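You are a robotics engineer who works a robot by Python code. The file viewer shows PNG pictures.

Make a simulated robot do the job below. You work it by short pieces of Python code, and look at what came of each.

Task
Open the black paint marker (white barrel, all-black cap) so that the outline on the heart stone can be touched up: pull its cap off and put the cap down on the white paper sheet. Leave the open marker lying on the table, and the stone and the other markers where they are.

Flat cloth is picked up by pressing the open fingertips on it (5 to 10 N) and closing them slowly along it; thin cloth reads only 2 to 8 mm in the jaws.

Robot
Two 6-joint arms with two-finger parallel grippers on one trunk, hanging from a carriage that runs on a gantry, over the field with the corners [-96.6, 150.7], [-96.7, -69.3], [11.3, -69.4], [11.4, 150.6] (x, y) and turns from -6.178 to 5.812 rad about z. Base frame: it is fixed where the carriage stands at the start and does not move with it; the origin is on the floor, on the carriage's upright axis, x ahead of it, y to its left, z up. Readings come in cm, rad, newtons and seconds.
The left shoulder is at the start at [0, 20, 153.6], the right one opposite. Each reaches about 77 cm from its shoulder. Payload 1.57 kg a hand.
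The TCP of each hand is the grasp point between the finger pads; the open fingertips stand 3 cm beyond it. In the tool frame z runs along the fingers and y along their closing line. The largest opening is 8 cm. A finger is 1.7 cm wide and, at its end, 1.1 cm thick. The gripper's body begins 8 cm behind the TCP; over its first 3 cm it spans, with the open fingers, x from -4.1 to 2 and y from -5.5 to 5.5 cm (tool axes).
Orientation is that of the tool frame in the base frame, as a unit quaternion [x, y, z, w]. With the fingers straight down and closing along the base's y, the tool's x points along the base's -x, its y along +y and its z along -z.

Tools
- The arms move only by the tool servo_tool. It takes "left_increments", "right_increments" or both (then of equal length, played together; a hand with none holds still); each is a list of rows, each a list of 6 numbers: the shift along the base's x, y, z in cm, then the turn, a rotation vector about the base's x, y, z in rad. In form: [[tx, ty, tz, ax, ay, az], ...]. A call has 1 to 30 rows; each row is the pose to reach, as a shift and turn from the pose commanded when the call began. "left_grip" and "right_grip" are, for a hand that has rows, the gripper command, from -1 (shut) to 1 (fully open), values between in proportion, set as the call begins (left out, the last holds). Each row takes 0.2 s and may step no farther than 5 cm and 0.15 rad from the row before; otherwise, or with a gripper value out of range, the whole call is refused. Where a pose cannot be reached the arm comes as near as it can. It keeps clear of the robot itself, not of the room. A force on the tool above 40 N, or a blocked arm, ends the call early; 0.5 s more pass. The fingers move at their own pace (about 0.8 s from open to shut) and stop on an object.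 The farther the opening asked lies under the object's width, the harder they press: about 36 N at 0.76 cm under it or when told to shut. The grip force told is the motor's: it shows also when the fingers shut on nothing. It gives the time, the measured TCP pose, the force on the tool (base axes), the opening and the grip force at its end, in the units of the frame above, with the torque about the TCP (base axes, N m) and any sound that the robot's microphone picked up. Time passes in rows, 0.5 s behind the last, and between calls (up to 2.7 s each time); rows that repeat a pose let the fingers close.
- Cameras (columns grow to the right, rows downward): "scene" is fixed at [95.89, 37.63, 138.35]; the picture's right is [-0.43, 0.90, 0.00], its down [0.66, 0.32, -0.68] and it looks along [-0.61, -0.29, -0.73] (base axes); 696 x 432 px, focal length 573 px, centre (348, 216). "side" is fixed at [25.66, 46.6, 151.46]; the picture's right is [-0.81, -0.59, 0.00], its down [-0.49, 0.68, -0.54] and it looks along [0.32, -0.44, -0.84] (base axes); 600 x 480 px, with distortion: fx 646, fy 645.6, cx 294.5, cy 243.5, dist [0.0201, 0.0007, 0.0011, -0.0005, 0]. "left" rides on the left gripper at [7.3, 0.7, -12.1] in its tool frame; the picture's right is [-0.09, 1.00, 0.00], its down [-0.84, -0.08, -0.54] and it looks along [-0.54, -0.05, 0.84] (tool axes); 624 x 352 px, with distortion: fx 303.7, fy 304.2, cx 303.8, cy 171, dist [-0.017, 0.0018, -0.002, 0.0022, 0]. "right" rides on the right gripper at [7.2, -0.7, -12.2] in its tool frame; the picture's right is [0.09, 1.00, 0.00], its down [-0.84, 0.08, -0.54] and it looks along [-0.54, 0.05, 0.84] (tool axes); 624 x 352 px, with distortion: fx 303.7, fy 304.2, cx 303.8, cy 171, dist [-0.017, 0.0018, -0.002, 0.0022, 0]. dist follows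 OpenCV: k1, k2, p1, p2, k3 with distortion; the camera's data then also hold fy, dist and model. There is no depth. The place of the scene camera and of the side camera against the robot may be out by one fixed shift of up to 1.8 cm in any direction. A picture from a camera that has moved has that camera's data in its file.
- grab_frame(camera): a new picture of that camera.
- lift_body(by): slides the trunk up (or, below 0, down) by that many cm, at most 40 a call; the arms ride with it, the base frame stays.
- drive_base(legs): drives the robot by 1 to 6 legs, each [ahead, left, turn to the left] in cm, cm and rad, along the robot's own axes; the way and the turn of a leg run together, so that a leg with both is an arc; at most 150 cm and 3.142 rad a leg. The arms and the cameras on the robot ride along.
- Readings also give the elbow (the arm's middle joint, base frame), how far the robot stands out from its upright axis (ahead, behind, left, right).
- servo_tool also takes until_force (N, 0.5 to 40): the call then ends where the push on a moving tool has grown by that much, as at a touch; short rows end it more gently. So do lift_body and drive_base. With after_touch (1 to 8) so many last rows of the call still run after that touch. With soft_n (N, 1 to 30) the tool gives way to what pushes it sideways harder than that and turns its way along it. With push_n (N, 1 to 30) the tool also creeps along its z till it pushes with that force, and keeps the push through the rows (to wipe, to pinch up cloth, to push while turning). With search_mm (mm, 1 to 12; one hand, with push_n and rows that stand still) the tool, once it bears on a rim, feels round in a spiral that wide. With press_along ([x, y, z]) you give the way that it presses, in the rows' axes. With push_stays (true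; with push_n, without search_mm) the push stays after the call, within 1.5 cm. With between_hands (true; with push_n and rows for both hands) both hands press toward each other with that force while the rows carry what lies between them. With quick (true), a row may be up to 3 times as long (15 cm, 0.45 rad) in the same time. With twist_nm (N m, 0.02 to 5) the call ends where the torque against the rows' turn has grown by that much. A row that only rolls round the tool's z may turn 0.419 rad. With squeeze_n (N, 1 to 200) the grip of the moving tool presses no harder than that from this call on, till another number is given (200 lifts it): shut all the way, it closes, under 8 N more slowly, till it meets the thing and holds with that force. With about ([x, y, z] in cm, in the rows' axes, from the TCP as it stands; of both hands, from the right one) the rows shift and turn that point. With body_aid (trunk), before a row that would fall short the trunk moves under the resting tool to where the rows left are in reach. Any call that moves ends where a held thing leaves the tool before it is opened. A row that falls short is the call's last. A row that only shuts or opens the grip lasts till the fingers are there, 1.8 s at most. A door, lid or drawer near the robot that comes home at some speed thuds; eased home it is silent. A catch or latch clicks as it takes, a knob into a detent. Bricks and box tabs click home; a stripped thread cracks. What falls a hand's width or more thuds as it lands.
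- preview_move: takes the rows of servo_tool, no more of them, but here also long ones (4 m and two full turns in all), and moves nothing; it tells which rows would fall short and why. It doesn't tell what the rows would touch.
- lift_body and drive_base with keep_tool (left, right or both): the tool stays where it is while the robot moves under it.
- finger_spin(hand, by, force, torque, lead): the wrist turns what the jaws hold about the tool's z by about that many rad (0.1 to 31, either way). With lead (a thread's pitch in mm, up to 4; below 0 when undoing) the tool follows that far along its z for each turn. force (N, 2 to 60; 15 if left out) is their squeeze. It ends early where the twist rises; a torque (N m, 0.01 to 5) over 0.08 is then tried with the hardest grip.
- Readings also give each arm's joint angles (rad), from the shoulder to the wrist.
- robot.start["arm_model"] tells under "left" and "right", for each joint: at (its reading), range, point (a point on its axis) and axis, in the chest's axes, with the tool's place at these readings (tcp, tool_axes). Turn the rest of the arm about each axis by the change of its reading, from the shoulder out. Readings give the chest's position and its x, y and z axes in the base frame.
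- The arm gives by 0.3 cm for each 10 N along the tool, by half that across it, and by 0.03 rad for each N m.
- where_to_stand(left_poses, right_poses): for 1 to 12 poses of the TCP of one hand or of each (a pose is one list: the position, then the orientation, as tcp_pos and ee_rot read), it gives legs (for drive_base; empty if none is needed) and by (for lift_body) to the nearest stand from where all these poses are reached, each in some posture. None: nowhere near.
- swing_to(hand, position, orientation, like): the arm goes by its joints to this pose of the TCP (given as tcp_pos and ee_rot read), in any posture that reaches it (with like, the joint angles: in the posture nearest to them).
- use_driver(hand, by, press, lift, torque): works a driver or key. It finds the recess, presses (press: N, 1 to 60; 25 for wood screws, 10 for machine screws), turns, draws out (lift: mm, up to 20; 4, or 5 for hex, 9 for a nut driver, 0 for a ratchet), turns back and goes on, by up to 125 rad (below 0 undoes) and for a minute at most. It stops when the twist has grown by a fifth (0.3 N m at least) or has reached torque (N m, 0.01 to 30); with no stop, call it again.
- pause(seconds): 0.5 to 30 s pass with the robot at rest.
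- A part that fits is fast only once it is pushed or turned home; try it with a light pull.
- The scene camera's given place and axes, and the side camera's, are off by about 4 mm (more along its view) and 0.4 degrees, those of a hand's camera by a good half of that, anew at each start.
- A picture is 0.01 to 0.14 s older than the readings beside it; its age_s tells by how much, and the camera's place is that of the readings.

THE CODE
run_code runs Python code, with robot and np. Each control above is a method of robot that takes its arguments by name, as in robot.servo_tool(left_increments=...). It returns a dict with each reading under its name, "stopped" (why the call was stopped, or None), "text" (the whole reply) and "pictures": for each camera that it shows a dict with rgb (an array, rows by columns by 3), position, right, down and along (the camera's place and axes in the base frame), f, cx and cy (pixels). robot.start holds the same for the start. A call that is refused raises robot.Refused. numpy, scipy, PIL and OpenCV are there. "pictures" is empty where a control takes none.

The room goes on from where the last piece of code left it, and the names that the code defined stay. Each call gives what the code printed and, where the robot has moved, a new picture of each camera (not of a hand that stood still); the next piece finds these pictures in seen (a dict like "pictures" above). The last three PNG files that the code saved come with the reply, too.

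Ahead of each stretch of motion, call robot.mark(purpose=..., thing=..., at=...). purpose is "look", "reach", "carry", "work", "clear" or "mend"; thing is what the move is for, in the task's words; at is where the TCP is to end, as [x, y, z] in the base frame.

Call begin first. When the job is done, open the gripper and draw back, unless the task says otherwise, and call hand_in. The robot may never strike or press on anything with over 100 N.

Request:
begin()

```text
The code runs in /workdir/runs/start0.
time: 0.0
left_tcp_pos: [22.92, 20.0, 96.13]
left_ee_rot: [-0.001, 0.969, 0.0, 0.249]
left_wrist_force: [0.1, -0.4, -0.4]
left_torque: [0.03, 0.03, -0.03]
left_width: 8.01
left_finger_force: 0.0
left_joint angles: [0.0, -0.442, 0.0, 1.768, 0.0, -0.827, 0.0]
left_elbow: [-9.88, 19.87, 124.75]
right_tcp_pos: [39.25, -6.63, 96.07]
right_ee_rot: [0.0, 1.0, 0.001, 0.0]
right_wrist_force: [0.0, -1.3, -0.8]
right_torque: [-0.01, -0.01, 0.02]
right_width: 7.96
right_finger_force: 0.0
right_joint angles: [-0.33, 0.799, 0.0, 0.161, 0.0, -0.96, 0.33]
right_elbow: [22.58, -12.12, 134.87]
trunk travel left (down, up): [-61.5, 2.1]
robot x, y, heading: [-0.08, 0.09, 0.001]
stands out: [43.9, 15.3, 26.3, 28.0]
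chest position: [0.08, -0.01, 153.46]
chest axes: [[1.0, 0.0, 0.0], [0.0, 1.0, 0.0], [0.0, 0.0, 1.0]]
at 0 s; pictures: scene, right, left, side
```

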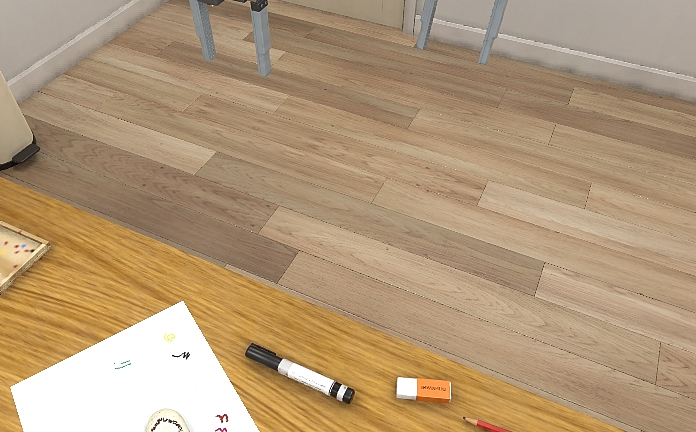

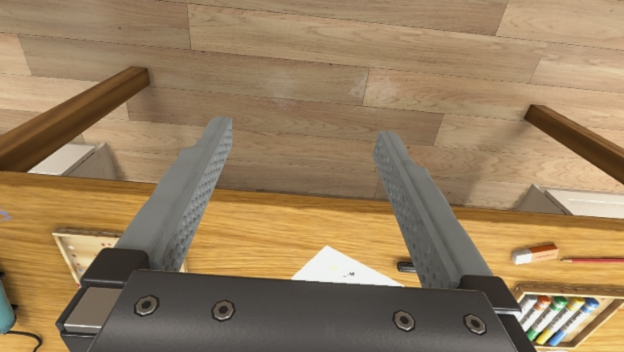

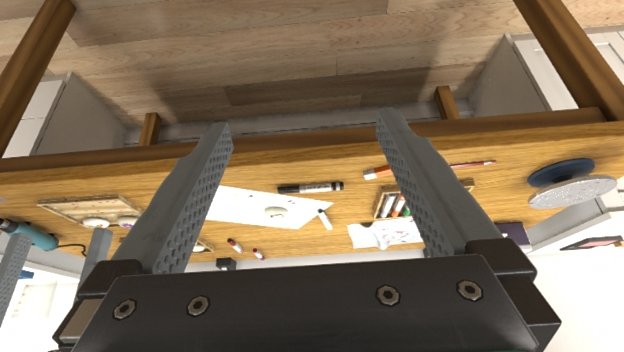

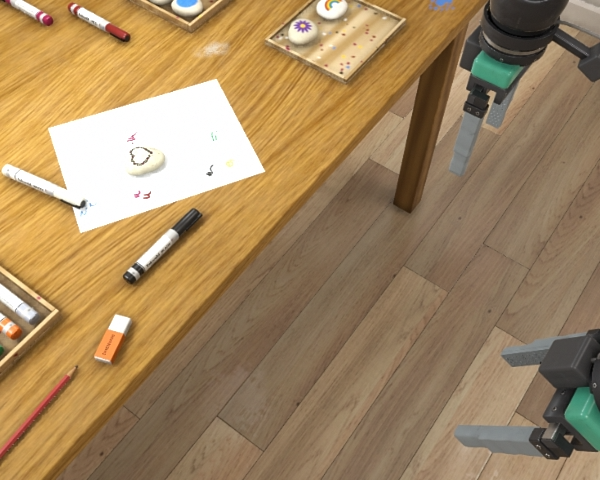

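```python
from PIL import Image
import cv2
S=robot.start
print(S.keys())
for k,v in S['pictures'].items():
    print(k,{a:b for a,b in v.items() if a!='rgb'})
print(S['arm_model'])
def crop(img,box,s,name):
    im=Image.fromarray(img).crop(box); im=im.resize((im.width*s,im.height*s),Image.BICUBIC); im.save(name)
P=S['pictures']
crop(P['side']['rgb'],(0,60,280,320),4,'a.png')
crop(P['scene']['rgb'],(220,320,380,420),7,'b.png')
crop(P['left']['rgb'],(190,140,430,280),5,'c.png')
```

```text
dict_keys(['stopped', 'text', 'time', 'left_tcp_pos', 'left_ee_rot', 'left_wrist_force', 'left_torque', 'left_width', 'left_finger_force', 'left_joint angles', 'left_elbow', 'right_tcp_pos', 'right_ee_rot', 'right_wrist_force', 'right_torque', 'right_width', 'right_finger_force', 'right_joint angles', 'right_elbow', 'trunk travel left (down, up)', 'robot x, y, heading', 'stands out', 'chest position', 'chest axes', 'pictures', 'arm_model'])
scene {'position': array([ 95.89,  37.63, 138.35]), 'right': array([-0.4307,  0.9025,  0.    ]), 'down': array([ 0.6605,  0.3152, -0.6815]), 'along': array([-0.615 , -0.2935, -0.7318]), 'f': 573.3, 'cx': 348.0, 'cy': 216.0, 'age_s': 0.07}
right {'position': array([ 31.89,  -7.33, 108.28]), 'right': array([-9.140e-02,  9.958e-01,  6.000e-04]), 'down': array([0.8373, 0.0765, 0.5415]), 'along': array([ 0.5391,  0.05  , -0.8407]), 'f': 303.7, 'cx': 303.8, 'cy': 171.0, 'fy': 304.2, 'dist': array([-0.017 ,  0.0018, -0.002 ,  0.0022,  0.    ]), 'model': 'radial', 'age_s': 0.019}
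left {'position': array([ 10.82,  20.59, 103.29]), 'right': array([0.0812, 0.9957, 0.0452]), 'down': array([ 0.474 , -0.0785,  0.877 ]), 'along': array([ 0.8767, -0.0497, -0.4783]), 'f': 303.7, 'cx': 303.8, 'cy': 171.0, 'fy': 304.2, 'dist': array([-0.017 ,  0.0018, -0.002 ,  0.0022,  0.    ]), 'model': 'radial', 'age_s': 0.034}
side {'position': array([ 25.66,  46.6 , 151.46]), 'right': array([-0.8075, -0.5899,  0.    ]), 'down': array([-0.495 ,  0.6776, -0.544 ]), 'along': array([ 0.3209, -0.4392, -0.8391]), 'f': 646.0, 'cx': 294.5, 'cy': 243.5, 'fy': 645.6, 'dist': array([ 0.0201,  0.0007,  0.0011, -0.0005,  0.    ]), 'model': 'radial', 'age_s': 0.081}
{'left': {'at': [0.0, -0.44087, 0.0, 1.76854, 0.0, -0.82676, 0.00052], 'range': [[-1.8675, 1.8675], [-1.15192, 2.16421], [0.0, 0.0], [0.03491, 2.56563], [-2.86234, 2.86234], [-0.95993, 2.00713], [-3.00197, 3.00197]], 'point': [[0.0, 19.96, 9.52], [0.0, 19.96, 0.0], [-3.88, 19.96, -8.22], [-9.9, 19.96, -28.82], [-3.41, 19.96, -33.87], [12.11, 19.96, -37.72], [15.47, 19.96, -43.86]], 'axis': [[0.0, 0.0, 1.0], [-0.0001, -1.0, 0.0], [0.0, 0.0, 0.0], [-0.0001, -1.0, 0.0], [-0.9706, 0.0, 0.2407], [0.0, -1.0, 0.0], [-0.4802, 0.0, 0.8771]], 'slides': [False, False, False, False, False, False, False], 'tcp': [22.92, 19.96, -57.46], 'tool_axes': [[-0.8771, -0.0006, -0.4802], [-0.0005, 1.0, -0.0003], [0.4802, 0.0, -0.8771]]}, 'right': {'at': [-0.32952, 0.79936, 0.0, 0.16074, 0.0, -0.95993, 0.32934], 'range': [[-1.8675, 1.8675], [-1.15192, 2.16421], [0.0, 0.0], [0.03491, 2.56563], [-2.86234, 2.86234], [-0.95993, 2.00713], [-3.00197, 3.00197]], 'point': [[0.0, -19.96, 9.52], [0.0, -19.96, 0.0], [6.16, -17.85, -6.33], [22.75, -12.18, -18.72], [26.77, -10.8, -25.77], [39.16, -6.57, -34.94], [39.16, -6.57, -41.94]], 'axis': [[0.0, 0.0,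 -1.0], [0.3236, -0.9462, 0.0], [0.0, 0.0, 0.0], [0.3236, -0.9462, 0.0], [0.7751, 0.2651, -0.5735], [0.3235, -0.9462, 0.0], [0.0001, 0.0, -1.0]], 'slides': [False, False, False, False, False, False, False], 'tcp': [39.16, -6.56, -57.44], 'tool_axes': [[-1.0, -0.0001, -0.0001], [-0.0001, 1.0, 0.0], [0.0001, 0.0, -1.0]]}}
at 0 s; pictures: a.png, b.png, c.png
```

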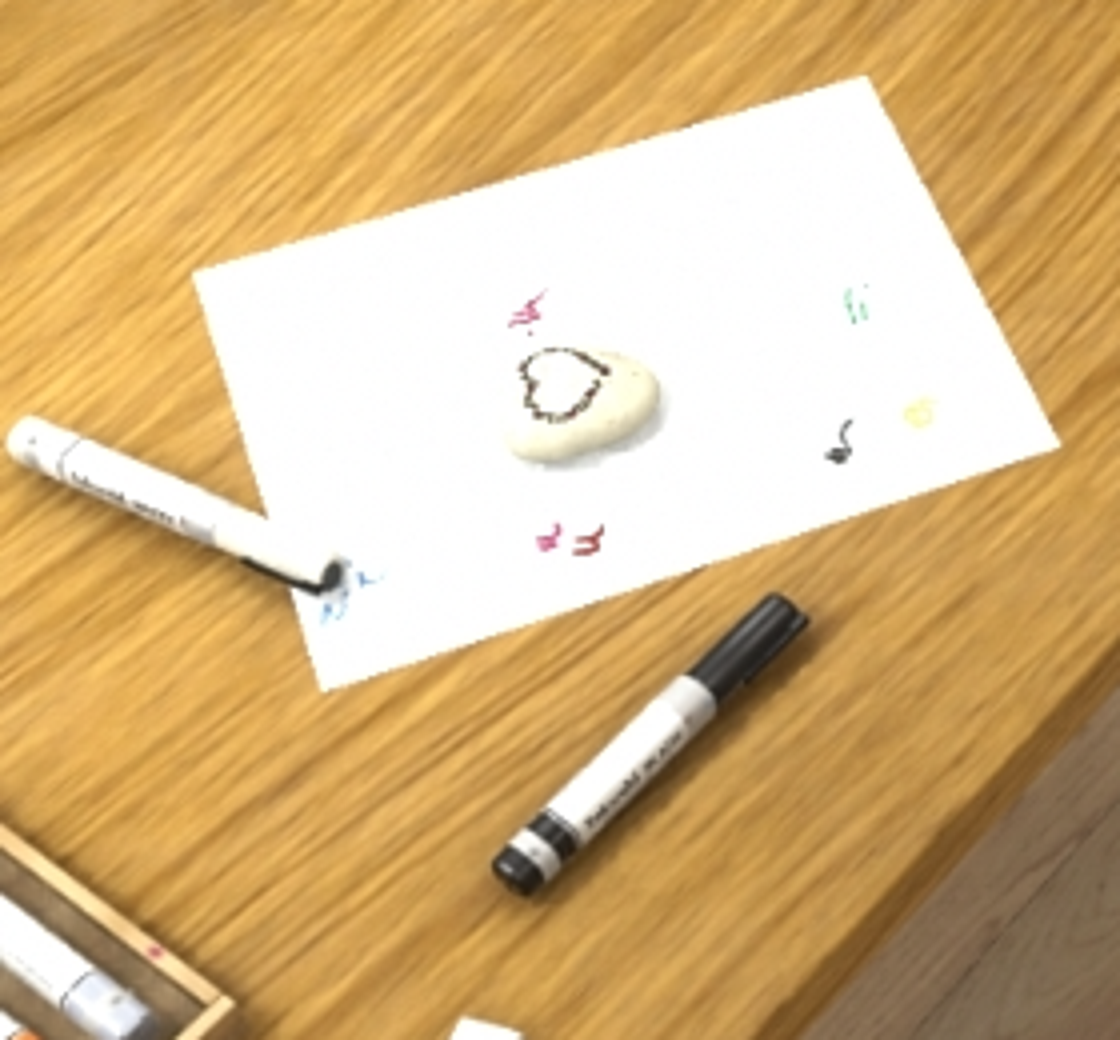

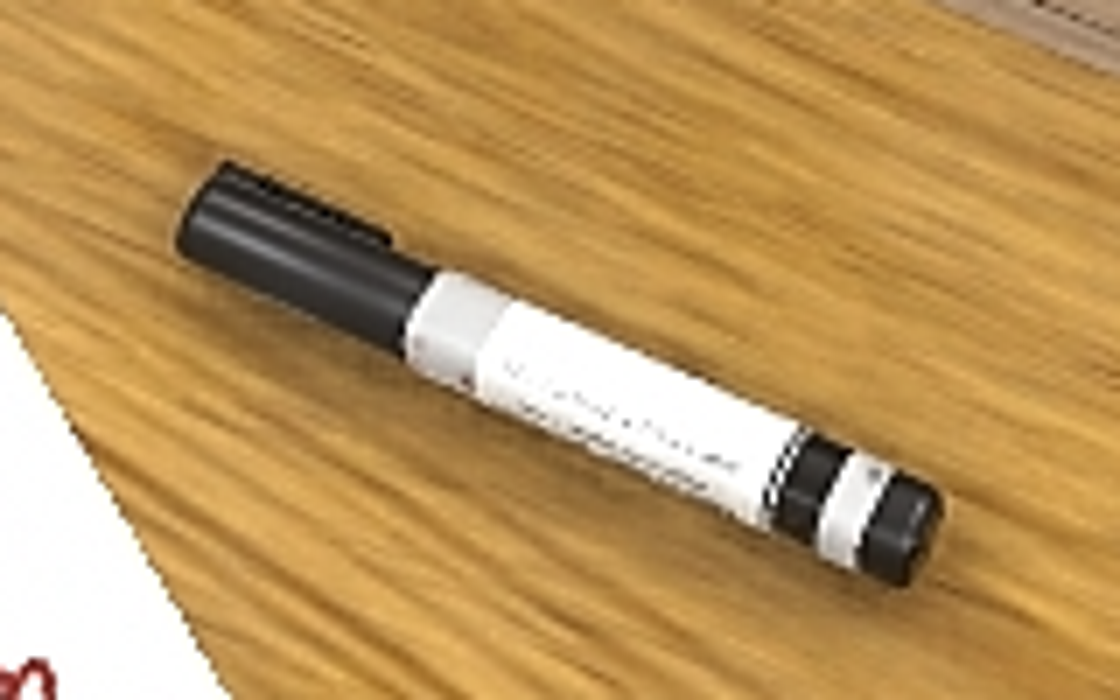

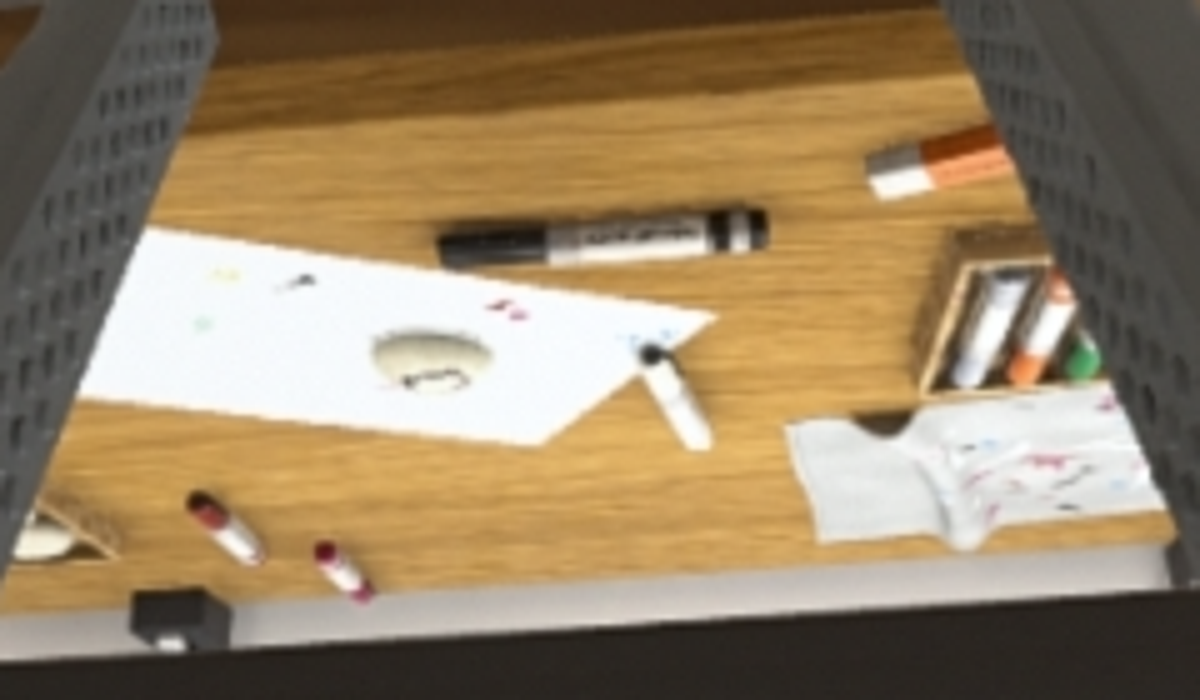

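```python
from scipy.spatial.transform import Rotation as R
def ray(c,u,v):
    K=np.array([[c['f'],0,c['cx']],[0,c.get('fy',c['f']),c['cy']],[0,0,1]])
    d=np.array(c.get('dist',np.zeros(5)),float)
    p=cv2.undistortPoints(np.array([[[u,v]]],float),K,d)[0,0]
    r=c['right']*p[0]+c['down']*p[1]+c['along']
    return np.array(c['position'],float),r/np.linalg.norm(r)
def proj(c,X):
    X=np.atleast_2d(np.array(X,float))-c['position']
    Y=np.stack([X@c['right'],X@c['down'],X@c['along']],1)
    K=np.array([[c['f'],0,c['cx']],[0,c.get('fy',c['f']),c['cy']],[0,0,1]])
    d=np.array(c.get('dist',np.zeros(5)),float)
    return cv2.projectPoints(Y,np.zeros(3),np.zeros(3),K,d)[0][:,0]
def tri(obs):
    A=np.zeros((3,3));b=np.zeros(3);rs=[]
    for c,u,v in obs:
        o,d=ray(c,u,v);M=np.eye(3)-np.outer(d,d);A+=M;b+=M@o;rs.append((o,M))
    X=np.linalg.solve(A,b)
    return X.round(2),[round(float(np.linalg.norm(M@(X-o))),2) for o,M in rs]
def onz(c,u,v,z):
    o,d=ray(c,u,v);return (o+d*(z-o[2])/d[2]).round(2)
sc,sd,Lc,Rc=P['scene'],P['side'],P['left'],P['right']
F={'near':[(sd,264.7,171),(sc,184,301),(Rc,327,245)],
'leftc':[(sd,81,232.5),(Lc,333.5,203.2)],
'farR':[(sd,216.5,79),(sc,11,387)],
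'farL':[(sd,48.3,128),(Lc,298,229)],
'capend':[(sd,196.5,211.5),(sc,248.5,349.5),(Lc,277.5,190)],
'junction':[(sd,175.5,232.5),(sc,280.5,365),(Lc,299.7,188.8)],
'tail':[(sd,128.5,278.7),(sc,351.5,397),(Lc,343.5,185.8)]}
for k,o in F.items():
    print(k,tri(o), [tri([o[i],o[j]]) for i in range(len(o)) for j in range(i)] if len(o)>2 else '')
crop(P['right']['rgb'],(270,220,440,300),6,'a.png')
crop(P['side']['rgb'],(420,40,600,200),6,'b.png')
crop(P['scene']['rgb'],(170,0,530,90),4,'c.png')
```

```text
near (array([66.03, -0.73, 75.47]), [0.29, 0.21, 0.11]) [(array([66.05, -0.83, 75.39]), [0.25, 0.25]), (array([65.75, -0.74, 75.85]), [0.12, 0.12]), (array([66.1 , -0.59, 75.34]), [0.02, 0.02])]
leftc (array([80.33, 23.28, 75.1 ]), [0.27, 0.27]) 
farR (array([ 84.75, -11.91,  75.26]), [0.23, 0.23]) 
farL (array([99.14, 12.5 , 75.03]), [0.48, 0.48]) 
capend (array([68.9 , 11.26, 75.95]), [0.32, 0.09, 0.34]) [(array([68.94, 11.25, 76.3 ]), [0.12, 0.12]), (array([69.2 , 11.18, 75.7 ]), [0.31, 0.31]), (array([68.77, 11.35, 75.81]), [0.17, 0.17])]
junction (array([68.96, 15.87, 75.99]), [0.37, 0.05, 0.41]) [(array([69.  , 15.72, 76.18]), [0.16, 0.16]), (array([68.99, 15.89, 75.96]), [0.39, 0.39]), (array([68.91, 16.02, 75.87]), [0.23, 0.23])]
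tail (array([68.98, 25.18, 76.04]), [0.39, 0.05, 0.34]) [(array([69.03, 25.07, 76.26]), [0.2, 0.2]), (array([68.99, 25.16, 76.03]), [0.36, 0.36]), (array([68.9 , 25.34, 75.9 ]), [0.14, 0.14])]
at 0 s; pictures: a.png, b.png, c.png
```

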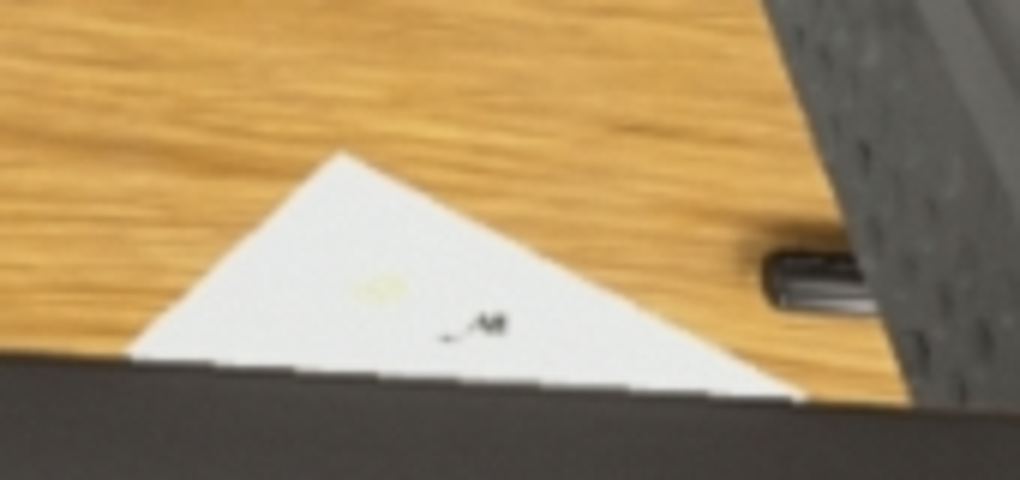

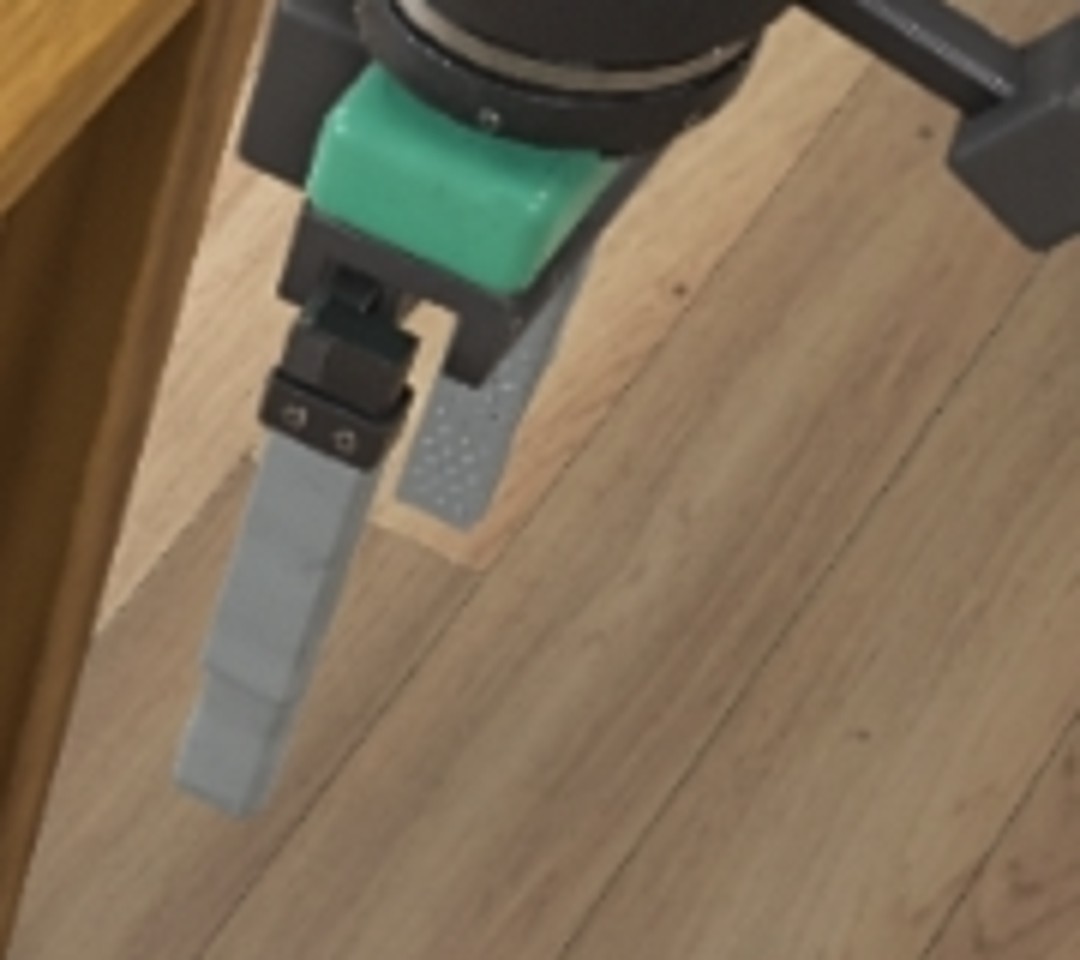

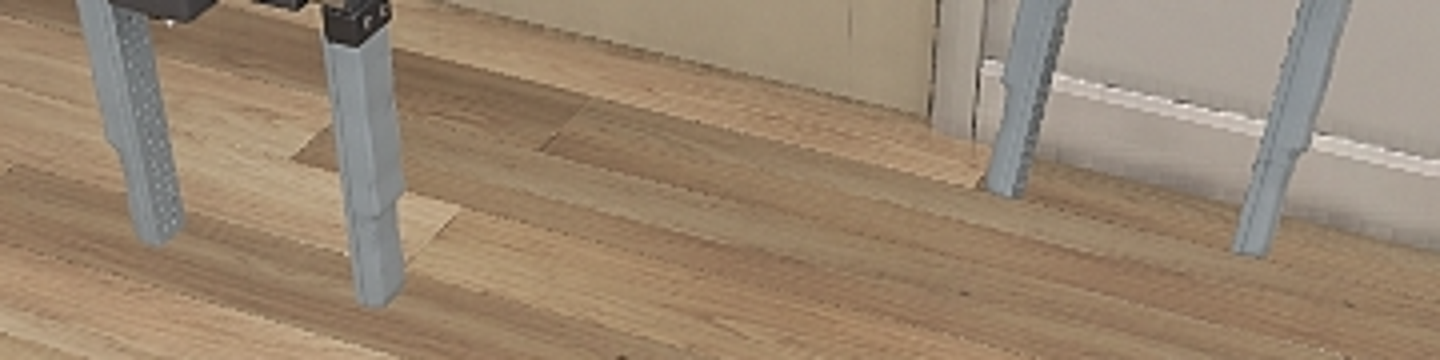

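```python
from scipy.optimize import least_squares
AM=S['arm_model']
def fk(h,q):
    m=AM[h];p=np.array(m['tcp'],float);Rm=np.array(m['tool_axes'],float).T
    for i in range(6,-1,-1):
        ax=np.array(m['axis'][i],float)
        if np.linalg.norm(ax)<.5: continue
        r=R.from_rotvec(ax/np.linalg.norm(ax)*(q[i]-m['at'][i])).as_matrix();o=np.array(m['point'][i])
        p=o+r@(p-o);Rm=r@Rm
    return p,Rm
IDX=[0,1,3,4,5,6]
def ik(h,p,Rm,stand,q0=None):
    x,y,psi,z=stand;Rz=R.from_euler('z',psi).as_matrix()
    pc=Rz.T@(np.array(p)-[x,y,z]);Rc_=Rz.T@Rm
    if q0 is None:q0=[0,.4,0,.8,0,-.7,0]
    def f(v):
        q=np.zeros(7);q[IDX]=v;a,b=fk(h,q)
        return np.r_[a-pc,20*R.from_matrix(b@Rc_.T).as_rotvec()]
    s=least_squares(f,np.array(q0,float)[IDX]);q=np.zeros(7);q[IDX]=s.x
    rg=np.array(AM[h]['range'])[IDX]
    return q.round(2),round(float(np.linalg.norm(s.fun)),2),round(float(min((s.x-rg[:,0]).min(),(rg[:,1]-s.x).min())),2)
D0=np.diag([-1.,1,-1])
def ori(az,lean,pitch=0):
    # fingers lean toward azimuth az (deg) ; then whole pitched forward about base y
    return (R.from_euler('y',-pitch,degrees=True)*R.from_euler('z',az,degrees=True)*R.from_euler('y',-lean,degrees=True)).as_matrix()@D0
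for n,(u,v),z in [('edge',(290,228),75),('edge2',(45,478),75),('eraser1',(122,320),76),('eraser2',(104,360),76),('boxcorner',(60,313),77),('stone',(145,160),76),('wm1',(82,203),76),('wm2',(5,170),76),('pencil',(77,366),75.4)]:
    print(n,onz(sd,u,v,z))
print('edge sc',onz(sc,0,177,75),onz(sc,620,432,75),'R',onz(Rc,300,195,75))
for h in ['left','right']:
    Rm=R.from_quat(S[h+'_ee_rot']).as_matrix();p=np.array(S[h+'_tcp_pos'])
    T=[p+Rm@np.array([0,s*4.5,3]) for s in(-1,1)]
    print(h,np.round(T,2),proj(sc,T).round(1),proj(sd,T).round(1))
Rg=ori(-90,20);pg=np.array([69,20.5,75.9])-Rg[:,2]*2.5
print(robot.where_to_stand(left_poses=[list(pg)+list(R.from_matrix(Rg).as_quat())])['text'])
for th in (0,3):
  Rg=ori(-90,20,th);pg=np.array([69,20.5,75.9])-Rg[:,2]*2.5
  for psi in(-1.1,-1.3):
    for y in (18,24):
        print(th,psi,y,[(z,)+ik('left',pg,Rg,(11,y,psi,z))[1:] for z in(132,134,135,136,137,138,140)])
```

```text
edge [56.98  4.82 75.  ]
edge2 [59.05 48.91 75.  ]
eraser1 [65.55 29.73 76.  ]
eraser2 [63.46 35.   76.  ]
boxcorner [72.12 33.88 77.  ]
stone [81.75  8.27 76.  ]
wm1 [83.49 19.59 76.  ]
wm2 [97.23 22.04 76.  ]
pencil [65.89 37.44 75.4 ]
edge sc [ 59.06 -42.11  75.  ] [59.33 53.87 75.  ] R [57.18 -5.51 75.  ]
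left [[24.38 15.5  93.5 ]
 [24.36 24.5  93.5 ]] [[422.5  53.2]
 [482.8  68. ]] [[497.4 359.6]
 [452.1 436. ]]
right [[ 39.25 -11.12  93.06]
 [ 39.25  -2.12  93.08]] [[211.4  63.3]
 [265.3  78.6]] [[484.2 128. ]
 [448.2 174.5]]
legs: [[11.05, 7.51, 0.0], [0.0, 0.0, -1.047]]
by: -30.0
0 -1.1 18 [(132, 0.0, -0.44), (134, 0.0, -0.31), (135, 0.0, -0.22), (136, 0.15, -0.06), (137, 0.66, -0.03), (138, 1.19, 0.0), (140, 2.3, 0.07)]
0 -1.1 24 [(132, 0.0, -0.38), (134, 0.0, -0.25), (135, 0.0, -0.16), (136, 0.24, -0.01), (137, 0.76, 0.02), (138, 1.3, 0.05), (140, 2.43, 0.12)]
0 -1.3 18 [(132, 0.0, -0.51), (134, 0.0, -0.4), (135, 0.0, -0.33), (136, 0.0, -0.25), (137, 0.07, -0.07), (138, 0.6, -0.04), (140, 1.7, 0.03)]
0 -1.3 24 [(132, 0.0, -0.47), (134, 0.0, -0.37), (135, 0.0, -0.3), (136, 0.0, -0.23), (137, 0.0, -0.11), (138, 0.38, 0.0), (140, 1.5, 0.07)]
3 -1.1 18 [(132, 0.0, -0.44), (134, 0.0, -0.32), (135, 0.0, -0.26), (136, 0.0, -0.18), (137, 0.01, 0.0), (138, 0.55, 0.04), (140, 1.68, 0.1)]
3 -1.1 24 [(132, 0.0, -0.38), (134, 0.0, -0.26), (135, 0.0, -0.2), (136, 0.0, -0.11), (137, 0.09, 0.06), (138, 0.65, 0.09), (140, 1.8, 0.16)]
3 -1.3 18 [(132, 0.0, -0.5), (134, 0.0, -0.4), (135, 0.0, -0.34), (136, 0.0, -0.27), (137, 0.0, -0.19), (138, 0.0, -0.05), (140, 1.09, 0.06)]
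3 -1.3 24 [(132, 0.0, -0.46), (134, 0.0, -0.36), (135, 0.0, -0.3), (136, 0.0, -0.24), (137, 0.0, -0.17), (138, 0.0, -0.06), (140, 0.88, 0.11)]
at 0 s; pictures: scene, side
```

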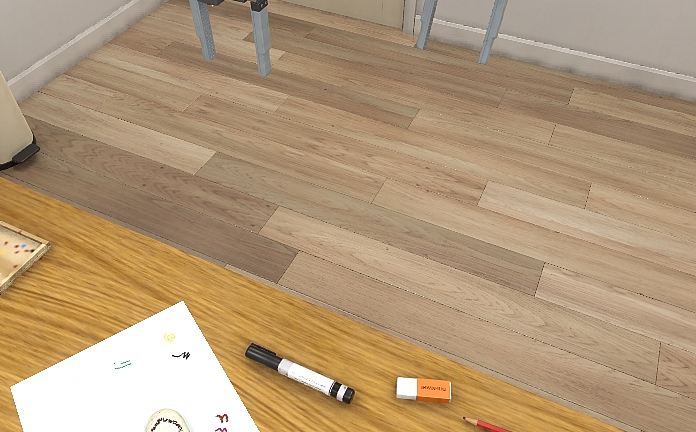

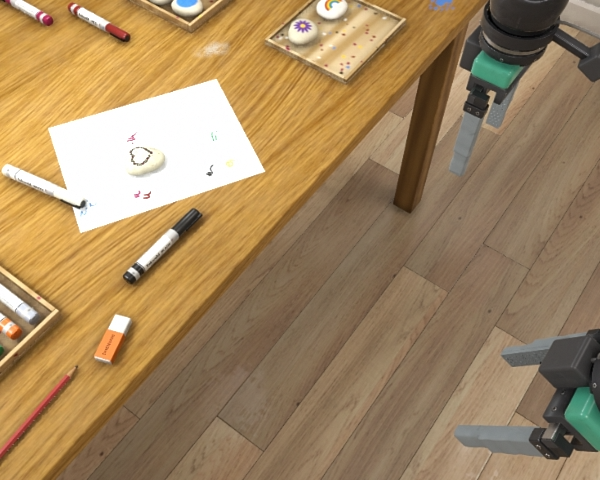

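```python
QL=[.3,1.0,0,.8,2.6,1.6,-1.4];QR=[-.3,1.0,0,.8,2.2,1.4,1.4]
def best(h,p,Rm,st):
    out=[]
    for a in(2.5,-2.5):
        for b in(1.4,-1.4):
            q,e,m=ik(h,p,Rm,st,[0,1.,0,.9,a,1.5,b])
            out.append((m-10*e,q,e,m))
    out.sort(key=lambda t:-t[0]);return out[0][1:]
def tcp(pt,Rm,d=2.4):return np.array(pt,float)-Rm[:,2]*d
poses={'Lgrasp':('left',[69,20,75.9],ori(-90,25,2)),
'Lpre':('left',[69,21,82],ori(-90,25,2)),
'Lpull':('left',[66,20,84],ori(-90,25,35)),
'Rpull':('right',[66,13.3,84],ori(90,45,35)),
'Rpull2':('right',[66,7,84],ori(90,45,35)),
'Rplace':('right',[72.5,1,75.9],ori(25,45,0))}
for st in [(11.2,13,-.35,108),(11.2,13,-.35,104),(11.2,13,-.3,106),(11.2,13,-.45,114),(11.2,13,-.1,112)]:
    print(st)
    for k,(h,pt,Rm) in poses.items():
        print('  ',k,*best(h,tcp(pt,Rm),Rm,st))
```

```text
(11.2, 13, -0.35, 108)
   Lgrasp [ 0.33  0.97  0.    0.94 -2.69  1.84  1.73] 0.0 0.17
   Lpre [ 0.35  1.06  0.    1.02 -2.66  2.    1.79] 0.0 0.01
   Lpull [ 0.32  0.58  0.    1.98 -2.7   1.91  1.76] 0.0 0.1
   Rpull [-0.38  1.05  0.    0.77 -2.33  1.3   1.33] 0.0 0.53
   Rpull2 [-0.26  1.07  0.    0.74 -2.28  1.37  1.23] 0.0 0.58
   Rplace [-0.34  1.15  0.    0.33 -2.7   0.8   2.5 ] 0.0 0.16
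(11.2, 13, -0.35, 104)
   Lgrasp [ 0.33  1.02  0.    1.   -2.67  1.94  1.78] 0.0 0.07
   Lpre [ 0.35  1.13  0.    1.03 -2.64  2.07  1.83] 0.0 -0.06
   Lpull [ 0.32  0.69  0.    2.   -2.68  2.02  1.82] 0.0 -0.02
   Rpull [-0.38  1.09  0.    0.85 -2.35  1.38  1.42] 0.0 0.51
   Rpull2 [-0.26  1.11  0.    0.82 -2.3   1.45  1.33] 0.0 0.55
   Rplace [-0.34  1.1   0.    0.63 -2.77  1.03  2.62] 0.0 0.09
(11.2, 13, -0.3, 106)
   Lgrasp [ 0.27  1.05  0.    0.87 -2.69  1.84  1.73] 0.0 0.17
   Lpre [ 0.29  1.14  0.    0.93 -2.66  1.98  1.79] 0.0 0.02
   Lpull [ 0.26  0.65  0.    1.95 -2.7   1.94  1.78] 0.0 0.07
   Rpull [-0.33  1.02  0.    0.93 -2.36  1.38  1.42] 0.0 0.5
   Rpull2 [-0.21  1.03  0.    0.91 -2.3   1.46  1.34] 0.0 0.55
   Rplace [-0.29  1.02  0.    0.72 -2.78  1.03  2.63] 0.0 0.08
(11.2, 13, -0.45, 114)
   Lgrasp [ 0.44  0.84  0.    0.97 -2.7   1.75  1.67] 0.0 0.16
   Lpre [ 0.46  0.89  0.    1.12 -2.67  1.94  1.74] 0.0 0.07
   Lpull [ 0.44  0.4   0.    2.   -2.7   1.77  1.67] 0.0 0.16
   Rpull [-0.47  1.17  0.    0.25 -2.21  1.01  1.  ] 1.03 0.22
   Rpull2 [-0.35  1.17  0.    0.25 -2.19  1.1   0.92] 1.21 0.22
   Rplace [-0.44  1.08  0.    0.25 -2.64  0.59  2.4 ] 3.13 0.22
(11.2, 13, -0.1, 112)
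   Lgrasp [ 0.05  1.21  0.    0.25 -2.71  1.36  1.55] 1.7 0.16
   Lpre [ 0.07  1.32  0.    0.25 -2.71  1.5   1.58] 0.89 0.15
   Lpull [ 0.04  0.62  0.    1.69 -2.74  1.66  1.66] 0.0 0.12
   Rpull [-0.15  0.78  0.    1.17 -2.37  1.37  1.44] 0.0 0.49
   Rpull2 [-0.02  0.78  0.    1.16 -2.31  1.46  1.35] 0.0 0.55
   Rplace [-0.11  0.78  0.    0.97 -2.79  1.03  2.65] 0.0 0.07
at 0 s; pictures: none, as the robot has not moved
```

```python
def show(r,hs=('left','right')):
    global last
    last=r;print(r['text'])
psi=-.33
leg=R.from_euler('z',-psi/2).apply([11.2,13,0])[:2]*(psi/2)/np.sin(psi/2)
robot.mark(purpose='reach',thing='black paint marker',at=[69,21,78.1])
show(robot.drive_base(legs=[[float(leg[0]),float(leg[1]),psi]]))
```

```text
time: 1.6
left_tcp_pos: [39.24, 24.35, 96.15]
left_ee_rot: [0.158, 0.956, -0.041, 0.245]
left_wrist_force: [-0.2, -0.3, 0.4]
left_torque: [0.01, -0.05, 0.0]
left_width: 8.01
left_finger_force: 0.0
left_joint angles: [0.0, -0.442, 0.0, 1.768, 0.0, -0.827, 0.0]
left_elbow: [8.06, 35.16, 124.76]
right_tcp_pos: [45.99, -5.97, 96.15]
right_ee_rot: [0.163, 0.987, 0.001, 0.0]
right_wrist_force: [0.2, 0.2, -0.2]
right_torque: [0.02, -0.01, -0.02]
right_width: 7.96
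right_finger_force: 0.1
right_joint angles: [-0.33, 0.799, 0.0, 0.161, 0.0, -0.96, 0.33]
right_elbow: [28.58, -5.85, 135.08]
trunk travel left (down, up): [-61.5, 2.1]
robot x, y, heading: [11.31, 13.09, -0.323]
stands out: [43.9, 15.3, 26.3, 28.0]
chest position: [11.0, 13.0, 153.62]
chest axes: [[0.9464, -0.3229, 0.0], [0.3229, 0.9464, 0.0], [0.0, 0.0, 1.0]]
at 2 s; pictures: scene, right, left, side
```

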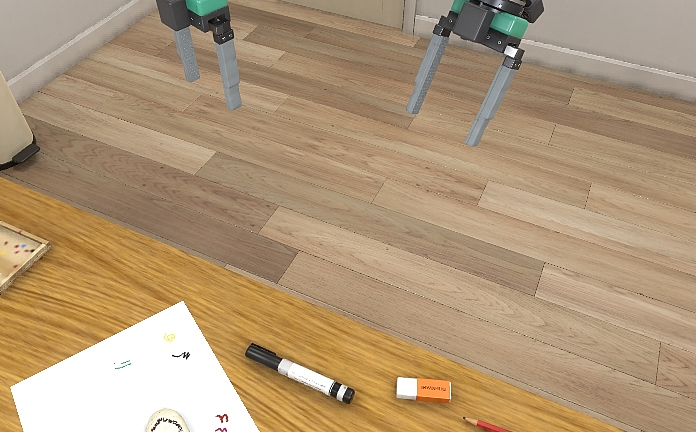

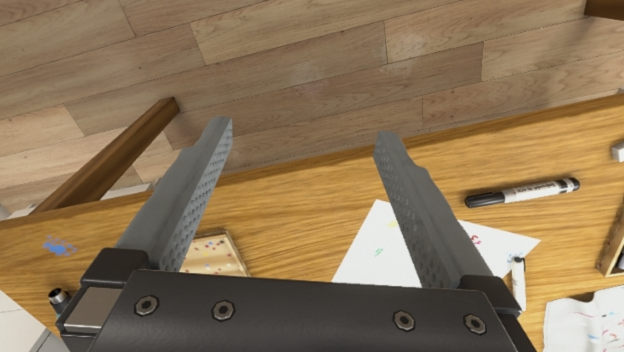

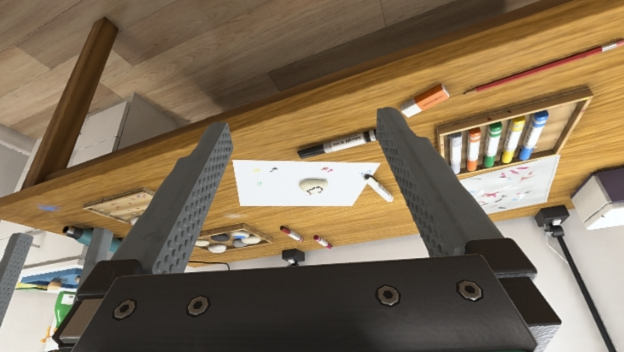

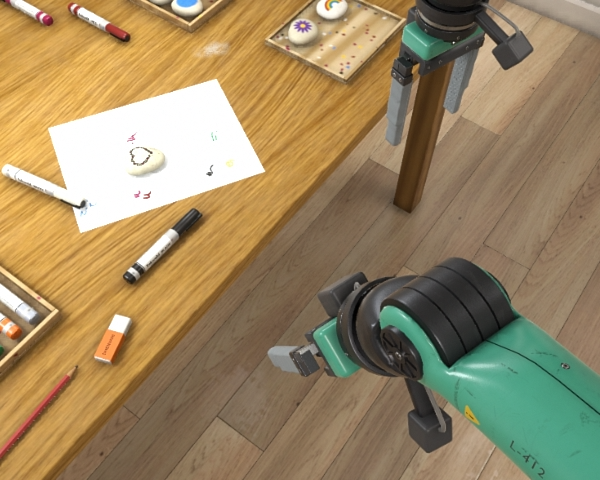

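```python
P1=dict(seen)
L1,R1=P1['left'],P1['right']
crop(L1['rgb'],(480,150,624,352),5,'a.png')
crop(L1['rgb'],(180,120,440,290),4,'b.png')
crop(R1['rgb'],(450,160,600,260),7,'c.png')
print(onz(L1,551,210,75),onz(L1,292,251,75),onz(Lc,226,259,75))
print(tri([(L1,292,256),(Lc,226,264)]))
o,d=ray(L1,612,350)
for t in (90,100,110,120,130):print((o+t*d).round(1))
for n,uv in [('capend',(466,201.5)),('junc',(504,196)),('tail',(578,184))]:print(n,onz(R1,*uv,75.9))
print(onz(R1,376.5,199,75),onz(R1,541,240,75),onz(L1,233,160,75),onz(L1,381,163,75))
```

```text
[131.17  62.79  75.  ] [131.64 -19.57  75.  ] [130.57 -19.08  75.  ]
(array([129.5, -18.6,  77.3]), [0.1, 0.1])
[113.3  56.6 108.9]
[122.8  59.7 109.5]
[132.3  62.8 110.1]
[141.8  65.8 110.7]
[151.3  68.9 111.3]
capend [69.   11.02 75.9 ]
junc [69.24 15.95 75.9 ]
tail [69.49 25.24 75.9 ]
[66.46 -0.64 75.  ] [80.43 23.09 75.  ] [66.26 -0.23 75.  ] [80.09 23.7  75.  ]
at 2 s; pictures: a.png, b.png, c.png
```

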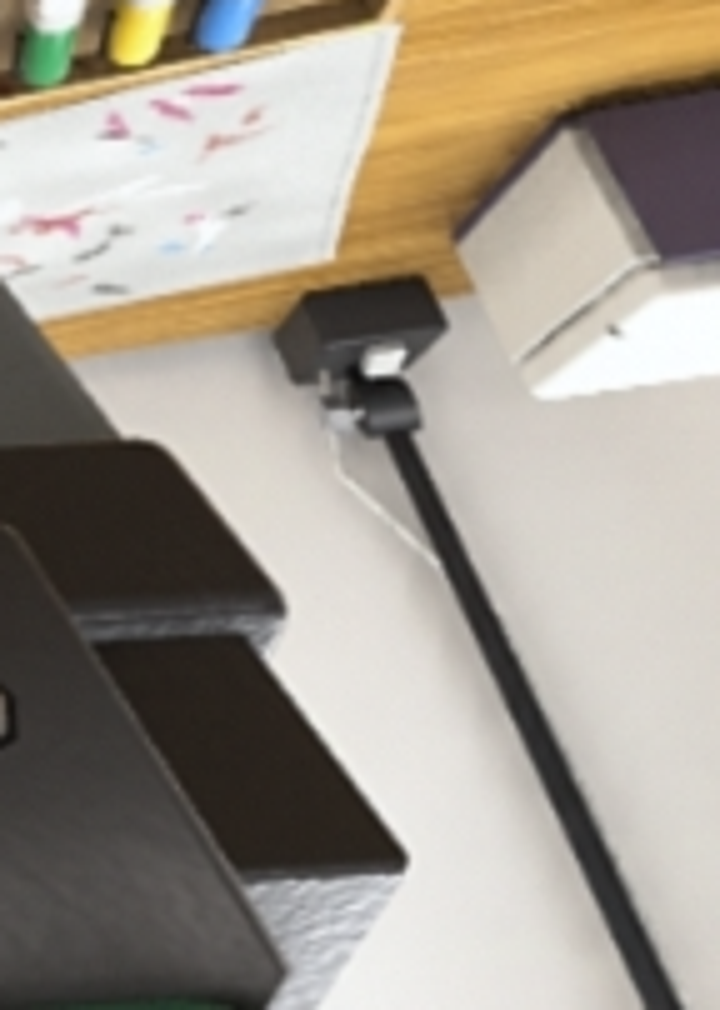

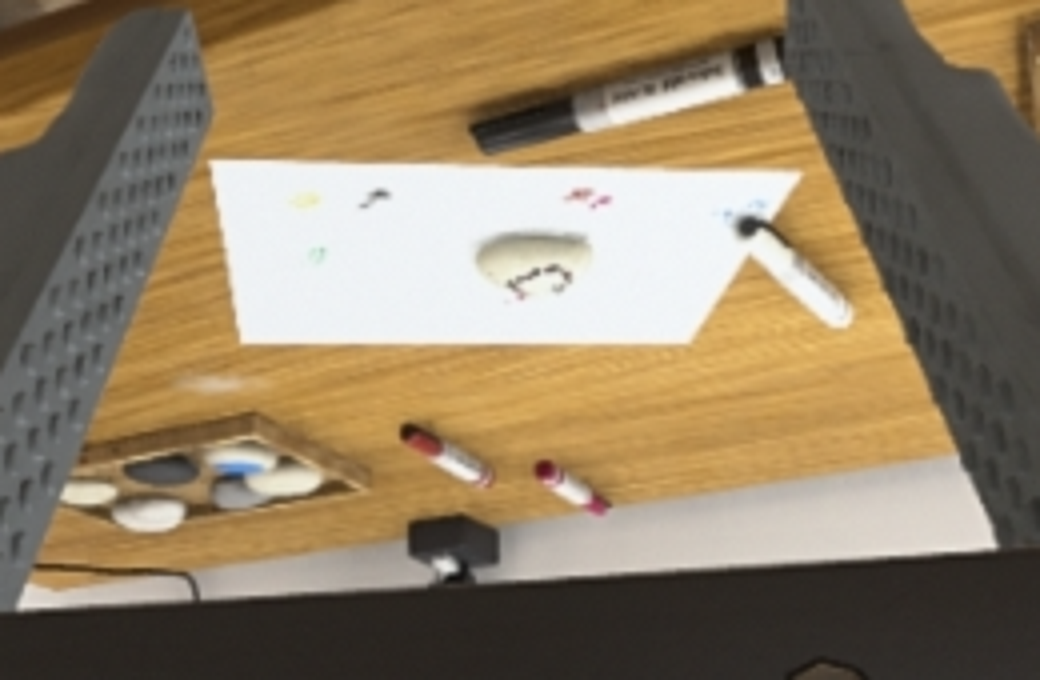

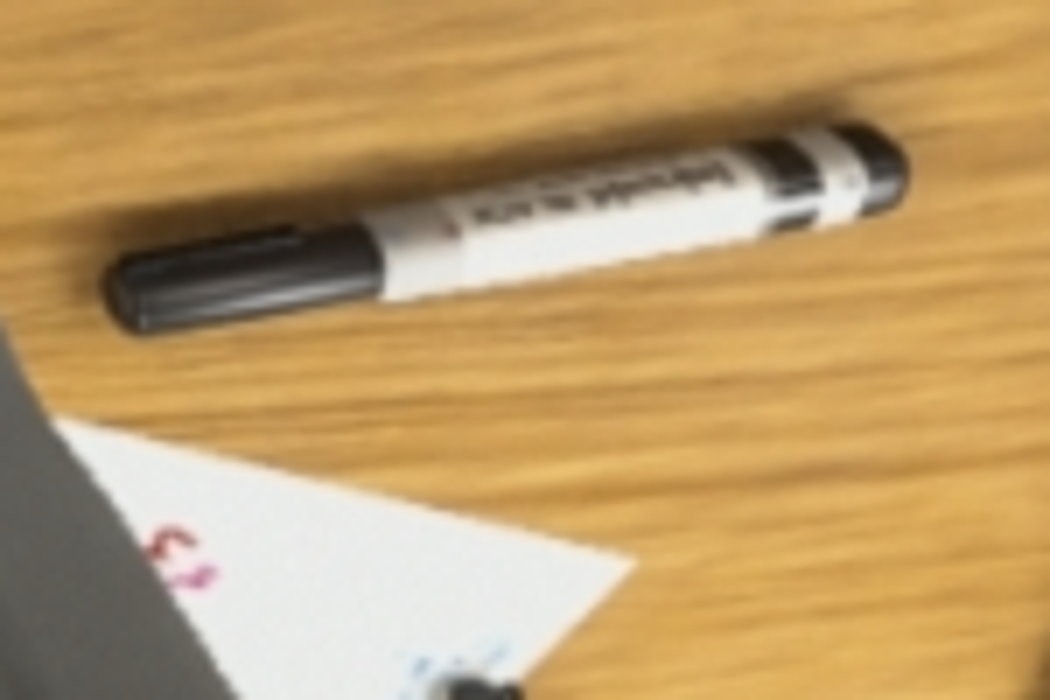

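```python
def stand(r):
    c=r['chest position'];return (c[0],c[1],r['robot x, y, heading'][2],c[2])
st=stand(last);print(st)
ready={'left':([66.5,21.5,108],ori(-90,25,14)),'right':([57,3,110],ori(90,45,40))}
QQ={}
for h,(pt,Rm) in ready.items():
    p=tcp(pt,Rm);q,e,m=best(h,p,Rm,st);QQ[h]=q;print(h,p.round(1),q,e,m, best(h,p,Rm,st[:3]+(st[3]-15,)))
    q0=np.array(last[h+'_joint angles']);Rz=R.from_euler('z',st[2])
    for t in np.linspace(0,1,9):
        a,b=fk(h,q0+(q-q0)*t);print('   ',(Rz.apply(a)+[st[0],st[1],st[3]]).round(1),Rz.apply(b[:,2]).round(2))
```

```text
(11.0, 13.0, -0.323, 153.62)
left [ 66.   22.5 110.1] [ 0.33  0.6   0.    1.08 -2.7   1.45  1.51] 0.0 0.16 (array([ 0.33,  0.74,  0.  ,  1.47, -2.67,  1.93,  1.74]), 0.0, 0.08)
    [39.  24.7 96.1] [ 0.45 -0.15 -0.88]
    [ 50.1  26.5 101.2] [ 0.76 -0.04 -0.65]
    [ 58.3  25.6 108.5] [ 0.94 -0.07 -0.35]
    [ 63.5  22.1 115.1] [ 0.97 -0.22 -0.1 ]
    [ 66.1  17.3 118.8] [ 0.9  -0.45  0.  ]
    [ 67.1  13.5 118.9] [ 0.76 -0.65 -0.08]
    [ 67.3  12.5 116. ] [ 0.59 -0.74 -0.33]
    [ 67.   15.7 112.2] [ 0.41 -0.66 -0.63]
    [ 65.9  22.7 110. ] [ 0.22 -0.42 -0.88]
right [ 55.9   1.3 111.3] [-0.11  0.57  0.    0.88 -2.14  1.2   0.79] 0.0 0.73 (array([-0.11,  0.59,  0.  ,  1.47, -2.24,  1.56,  1.3 ]), 0.0, 0.44)
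    [46.  -5.6 96.2] [-0. -0. -1.]
    [ 54.  -10.7  98.2] [ 0.33 -0.18 -0.93]
    [ 60.9 -13.3 103. ] [ 0.63 -0.24 -0.74]
    [ 65.9 -13.  108.8] [ 0.85 -0.17 -0.5 ]
    [ 68.4 -10.1 114. ] [ 0.95  0.01 -0.3 ]
    [ 68.2  -5.9 117.1] [ 0.95  0.25 -0.19]
    [ 65.7  -1.7 117.4] [ 0.85  0.49 -0.21]
    [ 61.5   0.9 115.2] [ 0.68  0.65 -0.34]
    [ 56.1   1.  111.6] [ 0.46  0.7  -0.54]
at 2 s; pictures: none, as the robot has not moved
```

```python
def quat(Rm):return [float(x) for x in R.from_matrix(Rm).as_quat()]
def fl(v):return [float(x) for x in v]
for h,thing in(('left','black paint marker'),('right','cap of the black paint marker')):
    pt,Rm=ready[h];p=tcp(pt,Rm)
    robot.mark(purpose='reach',thing=thing,at=fl(p))
    r=robot.swing_to(hand=h,position=fl(p),orientation=quat(Rm),like=fl(QQ[h]));show(r)
    if r['stopped']:break
```

```text
time: 5.5
left_tcp_pos: [65.93, 22.51, 110.17]
left_ee_rot: [0.703, 0.667, -0.068, 0.236]
left_wrist_force: [-0.4, -0.5, -0.8]
left_torque: [-0.02, 0.03, 0.02]
left_width: 8.01
left_finger_force: 0.2
left_joint angles: [0.333, 0.599, 0.0, 1.093, -2.702, 1.459, 1.513]
left_elbow: [37.28, 32.05, 130.58]
right_tcp_pos: [46.01, -5.94, 96.15]
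right_ee_rot: [0.164, 0.986, 0.001, 0.0]
right_wrist_force: [-0.1, 0.0, 0.2]
right_torque: [0.03, 0.02, -0.01]
right_width: 7.96
right_finger_force: 0.0
right_joint angles: [-0.33, 0.799, 0.0, 0.162, 0.0, -0.96, 0.33]
right_elbow: [28.62, -5.78, 134.83]
trunk travel left (down, up): [-61.5, 2.1]
robot x, y, heading: [11.33, 13.14, -0.324]
stands out: [54.8, 9.4, 40.3, 28.0]
chest position: [11.02, 13.05, 153.62]
chest axes: [[0.9463, -0.3233, 0.0], [0.3233, 0.9463, 0.0], [0.0, 0.0, 1.0]]
time: 9.0
left_tcp_pos: [65.94, 22.51, 110.17]
left_ee_rot: [0.704, 0.666, -0.068, 0.237]
left_wrist_force: [0.0, 0.1, 0.3]
left_torque: [-0.03, 0.02, -0.02]
left_width: 8.01
left_finger_force: 0.1
left_joint angles: [0.333, 0.597, 0.0, 1.093, -2.7, 1.457, 1.511]
left_elbow: [37.28, 32.05, 130.58]
right_tcp_pos: [56.06, 1.29, 111.32]
right_ee_rot: [0.706, -0.521, -0.033, -0.478]
right_wrist_force: [-0.1, -0.4, 0.2]
right_torque: [0.0, -0.02, -0.01]
right_width: 7.96
right_finger_force: 0.0
right_joint angles: [-0.12, 0.572, 0.0, 0.862, -2.133, 1.194, 0.782]
right_elbow: [23.63, -9.85, 129.58]
trunk travel left (down, up): [-61.5, 2.1]
robot x, y, heading: [11.33, 13.14, -0.324]
stands out: [54.8, 9.4, 40.3, 27.0]
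chest position: [11.02, 13.05, 153.62]
chest axes: [[0.9463, -0.3233, 0.0], [0.3233, 0.9463, 0.0], [0.0, 0.0, 1.0]]
at 9 s; pictures: scene, right, left, side
```

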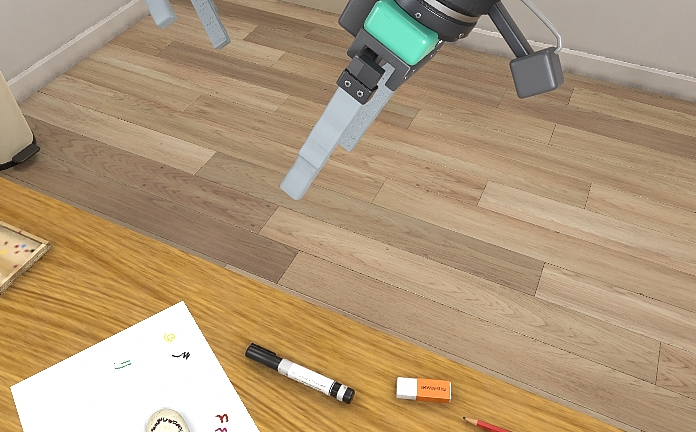

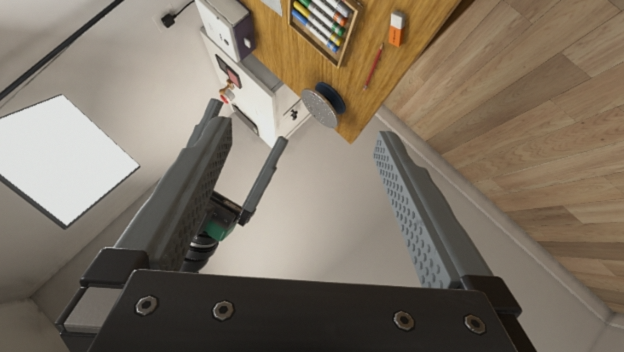

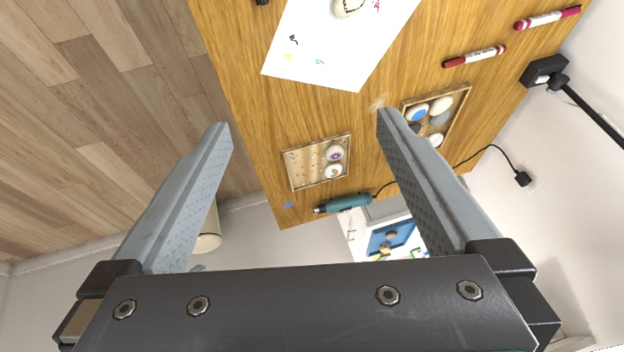

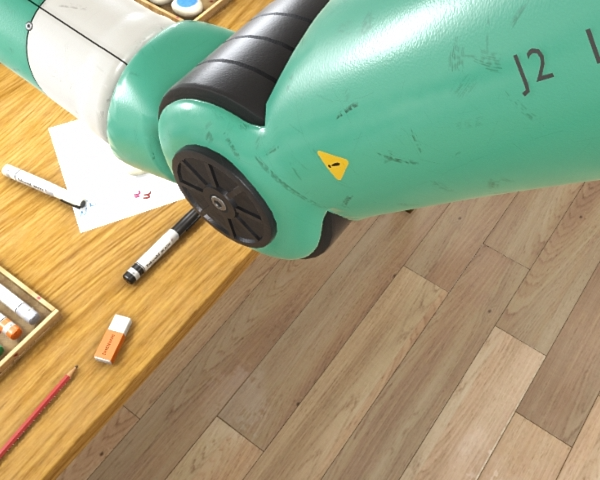

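```python
P2=dict(seen)
robot.mark(purpose='reach',thing='black paint marker',at=[66,22.5,85.2])
r=robot.lift_body(by=-15,keep_tool='both');print(r['stopped'],r['left_tcp_pos'],r['right_tcp_pos'],r['chest position'])
r=robot.lift_body(by=float(85.2-r['left_tcp_pos'][2]));show(r)
```

```text
None [65.94, 22.53, 110.22] [55.94, 1.3, 111.36] [11.06, 12.98, 138.74]
time: 15.3
left_tcp_pos: [66.01, 22.49, 85.16]
left_ee_rot: [0.704, 0.666, -0.068, 0.237]
left_wrist_force: [-0.3, -0.8, 0.3]
left_torque: [-0.01, 0.01, -0.01]
left_width: 8.01
left_finger_force: 0.1
left_joint angles: [0.333, 0.737, 0.0, 1.487, -2.67, 1.939, 1.747]
left_elbow: [39.92, 32.1, 93.31]
right_tcp_pos: [55.91, 1.3, 86.43]
right_ee_rot: [0.706, -0.521, -0.032, -0.478]
right_wrist_force: [-0.8, 1.1, -1.1]
right_torque: [0.0, 0.0, -0.03]
right_width: 7.96
right_finger_force: 0.1
right_joint angles: [-0.12, 0.595, 0.0, 1.47, -2.234, 1.566, 1.302]
right_elbow: [23.7, -9.79, 90.3]
trunk travel left (down, up): [-21.5, 42.1]
robot x, y, heading: [11.33, 13.14, -0.324]
stands out: [54.8, 9.4, 40.3, 27.0]
chest position: [11.05, 13.02, 113.35]
chest axes: [[0.9463, -0.3233, 0.0], [0.3233, 0.9463, 0.0], [0.0, 0.0, 1.0]]
at 15 s; pictures: scene, right, left, side
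```

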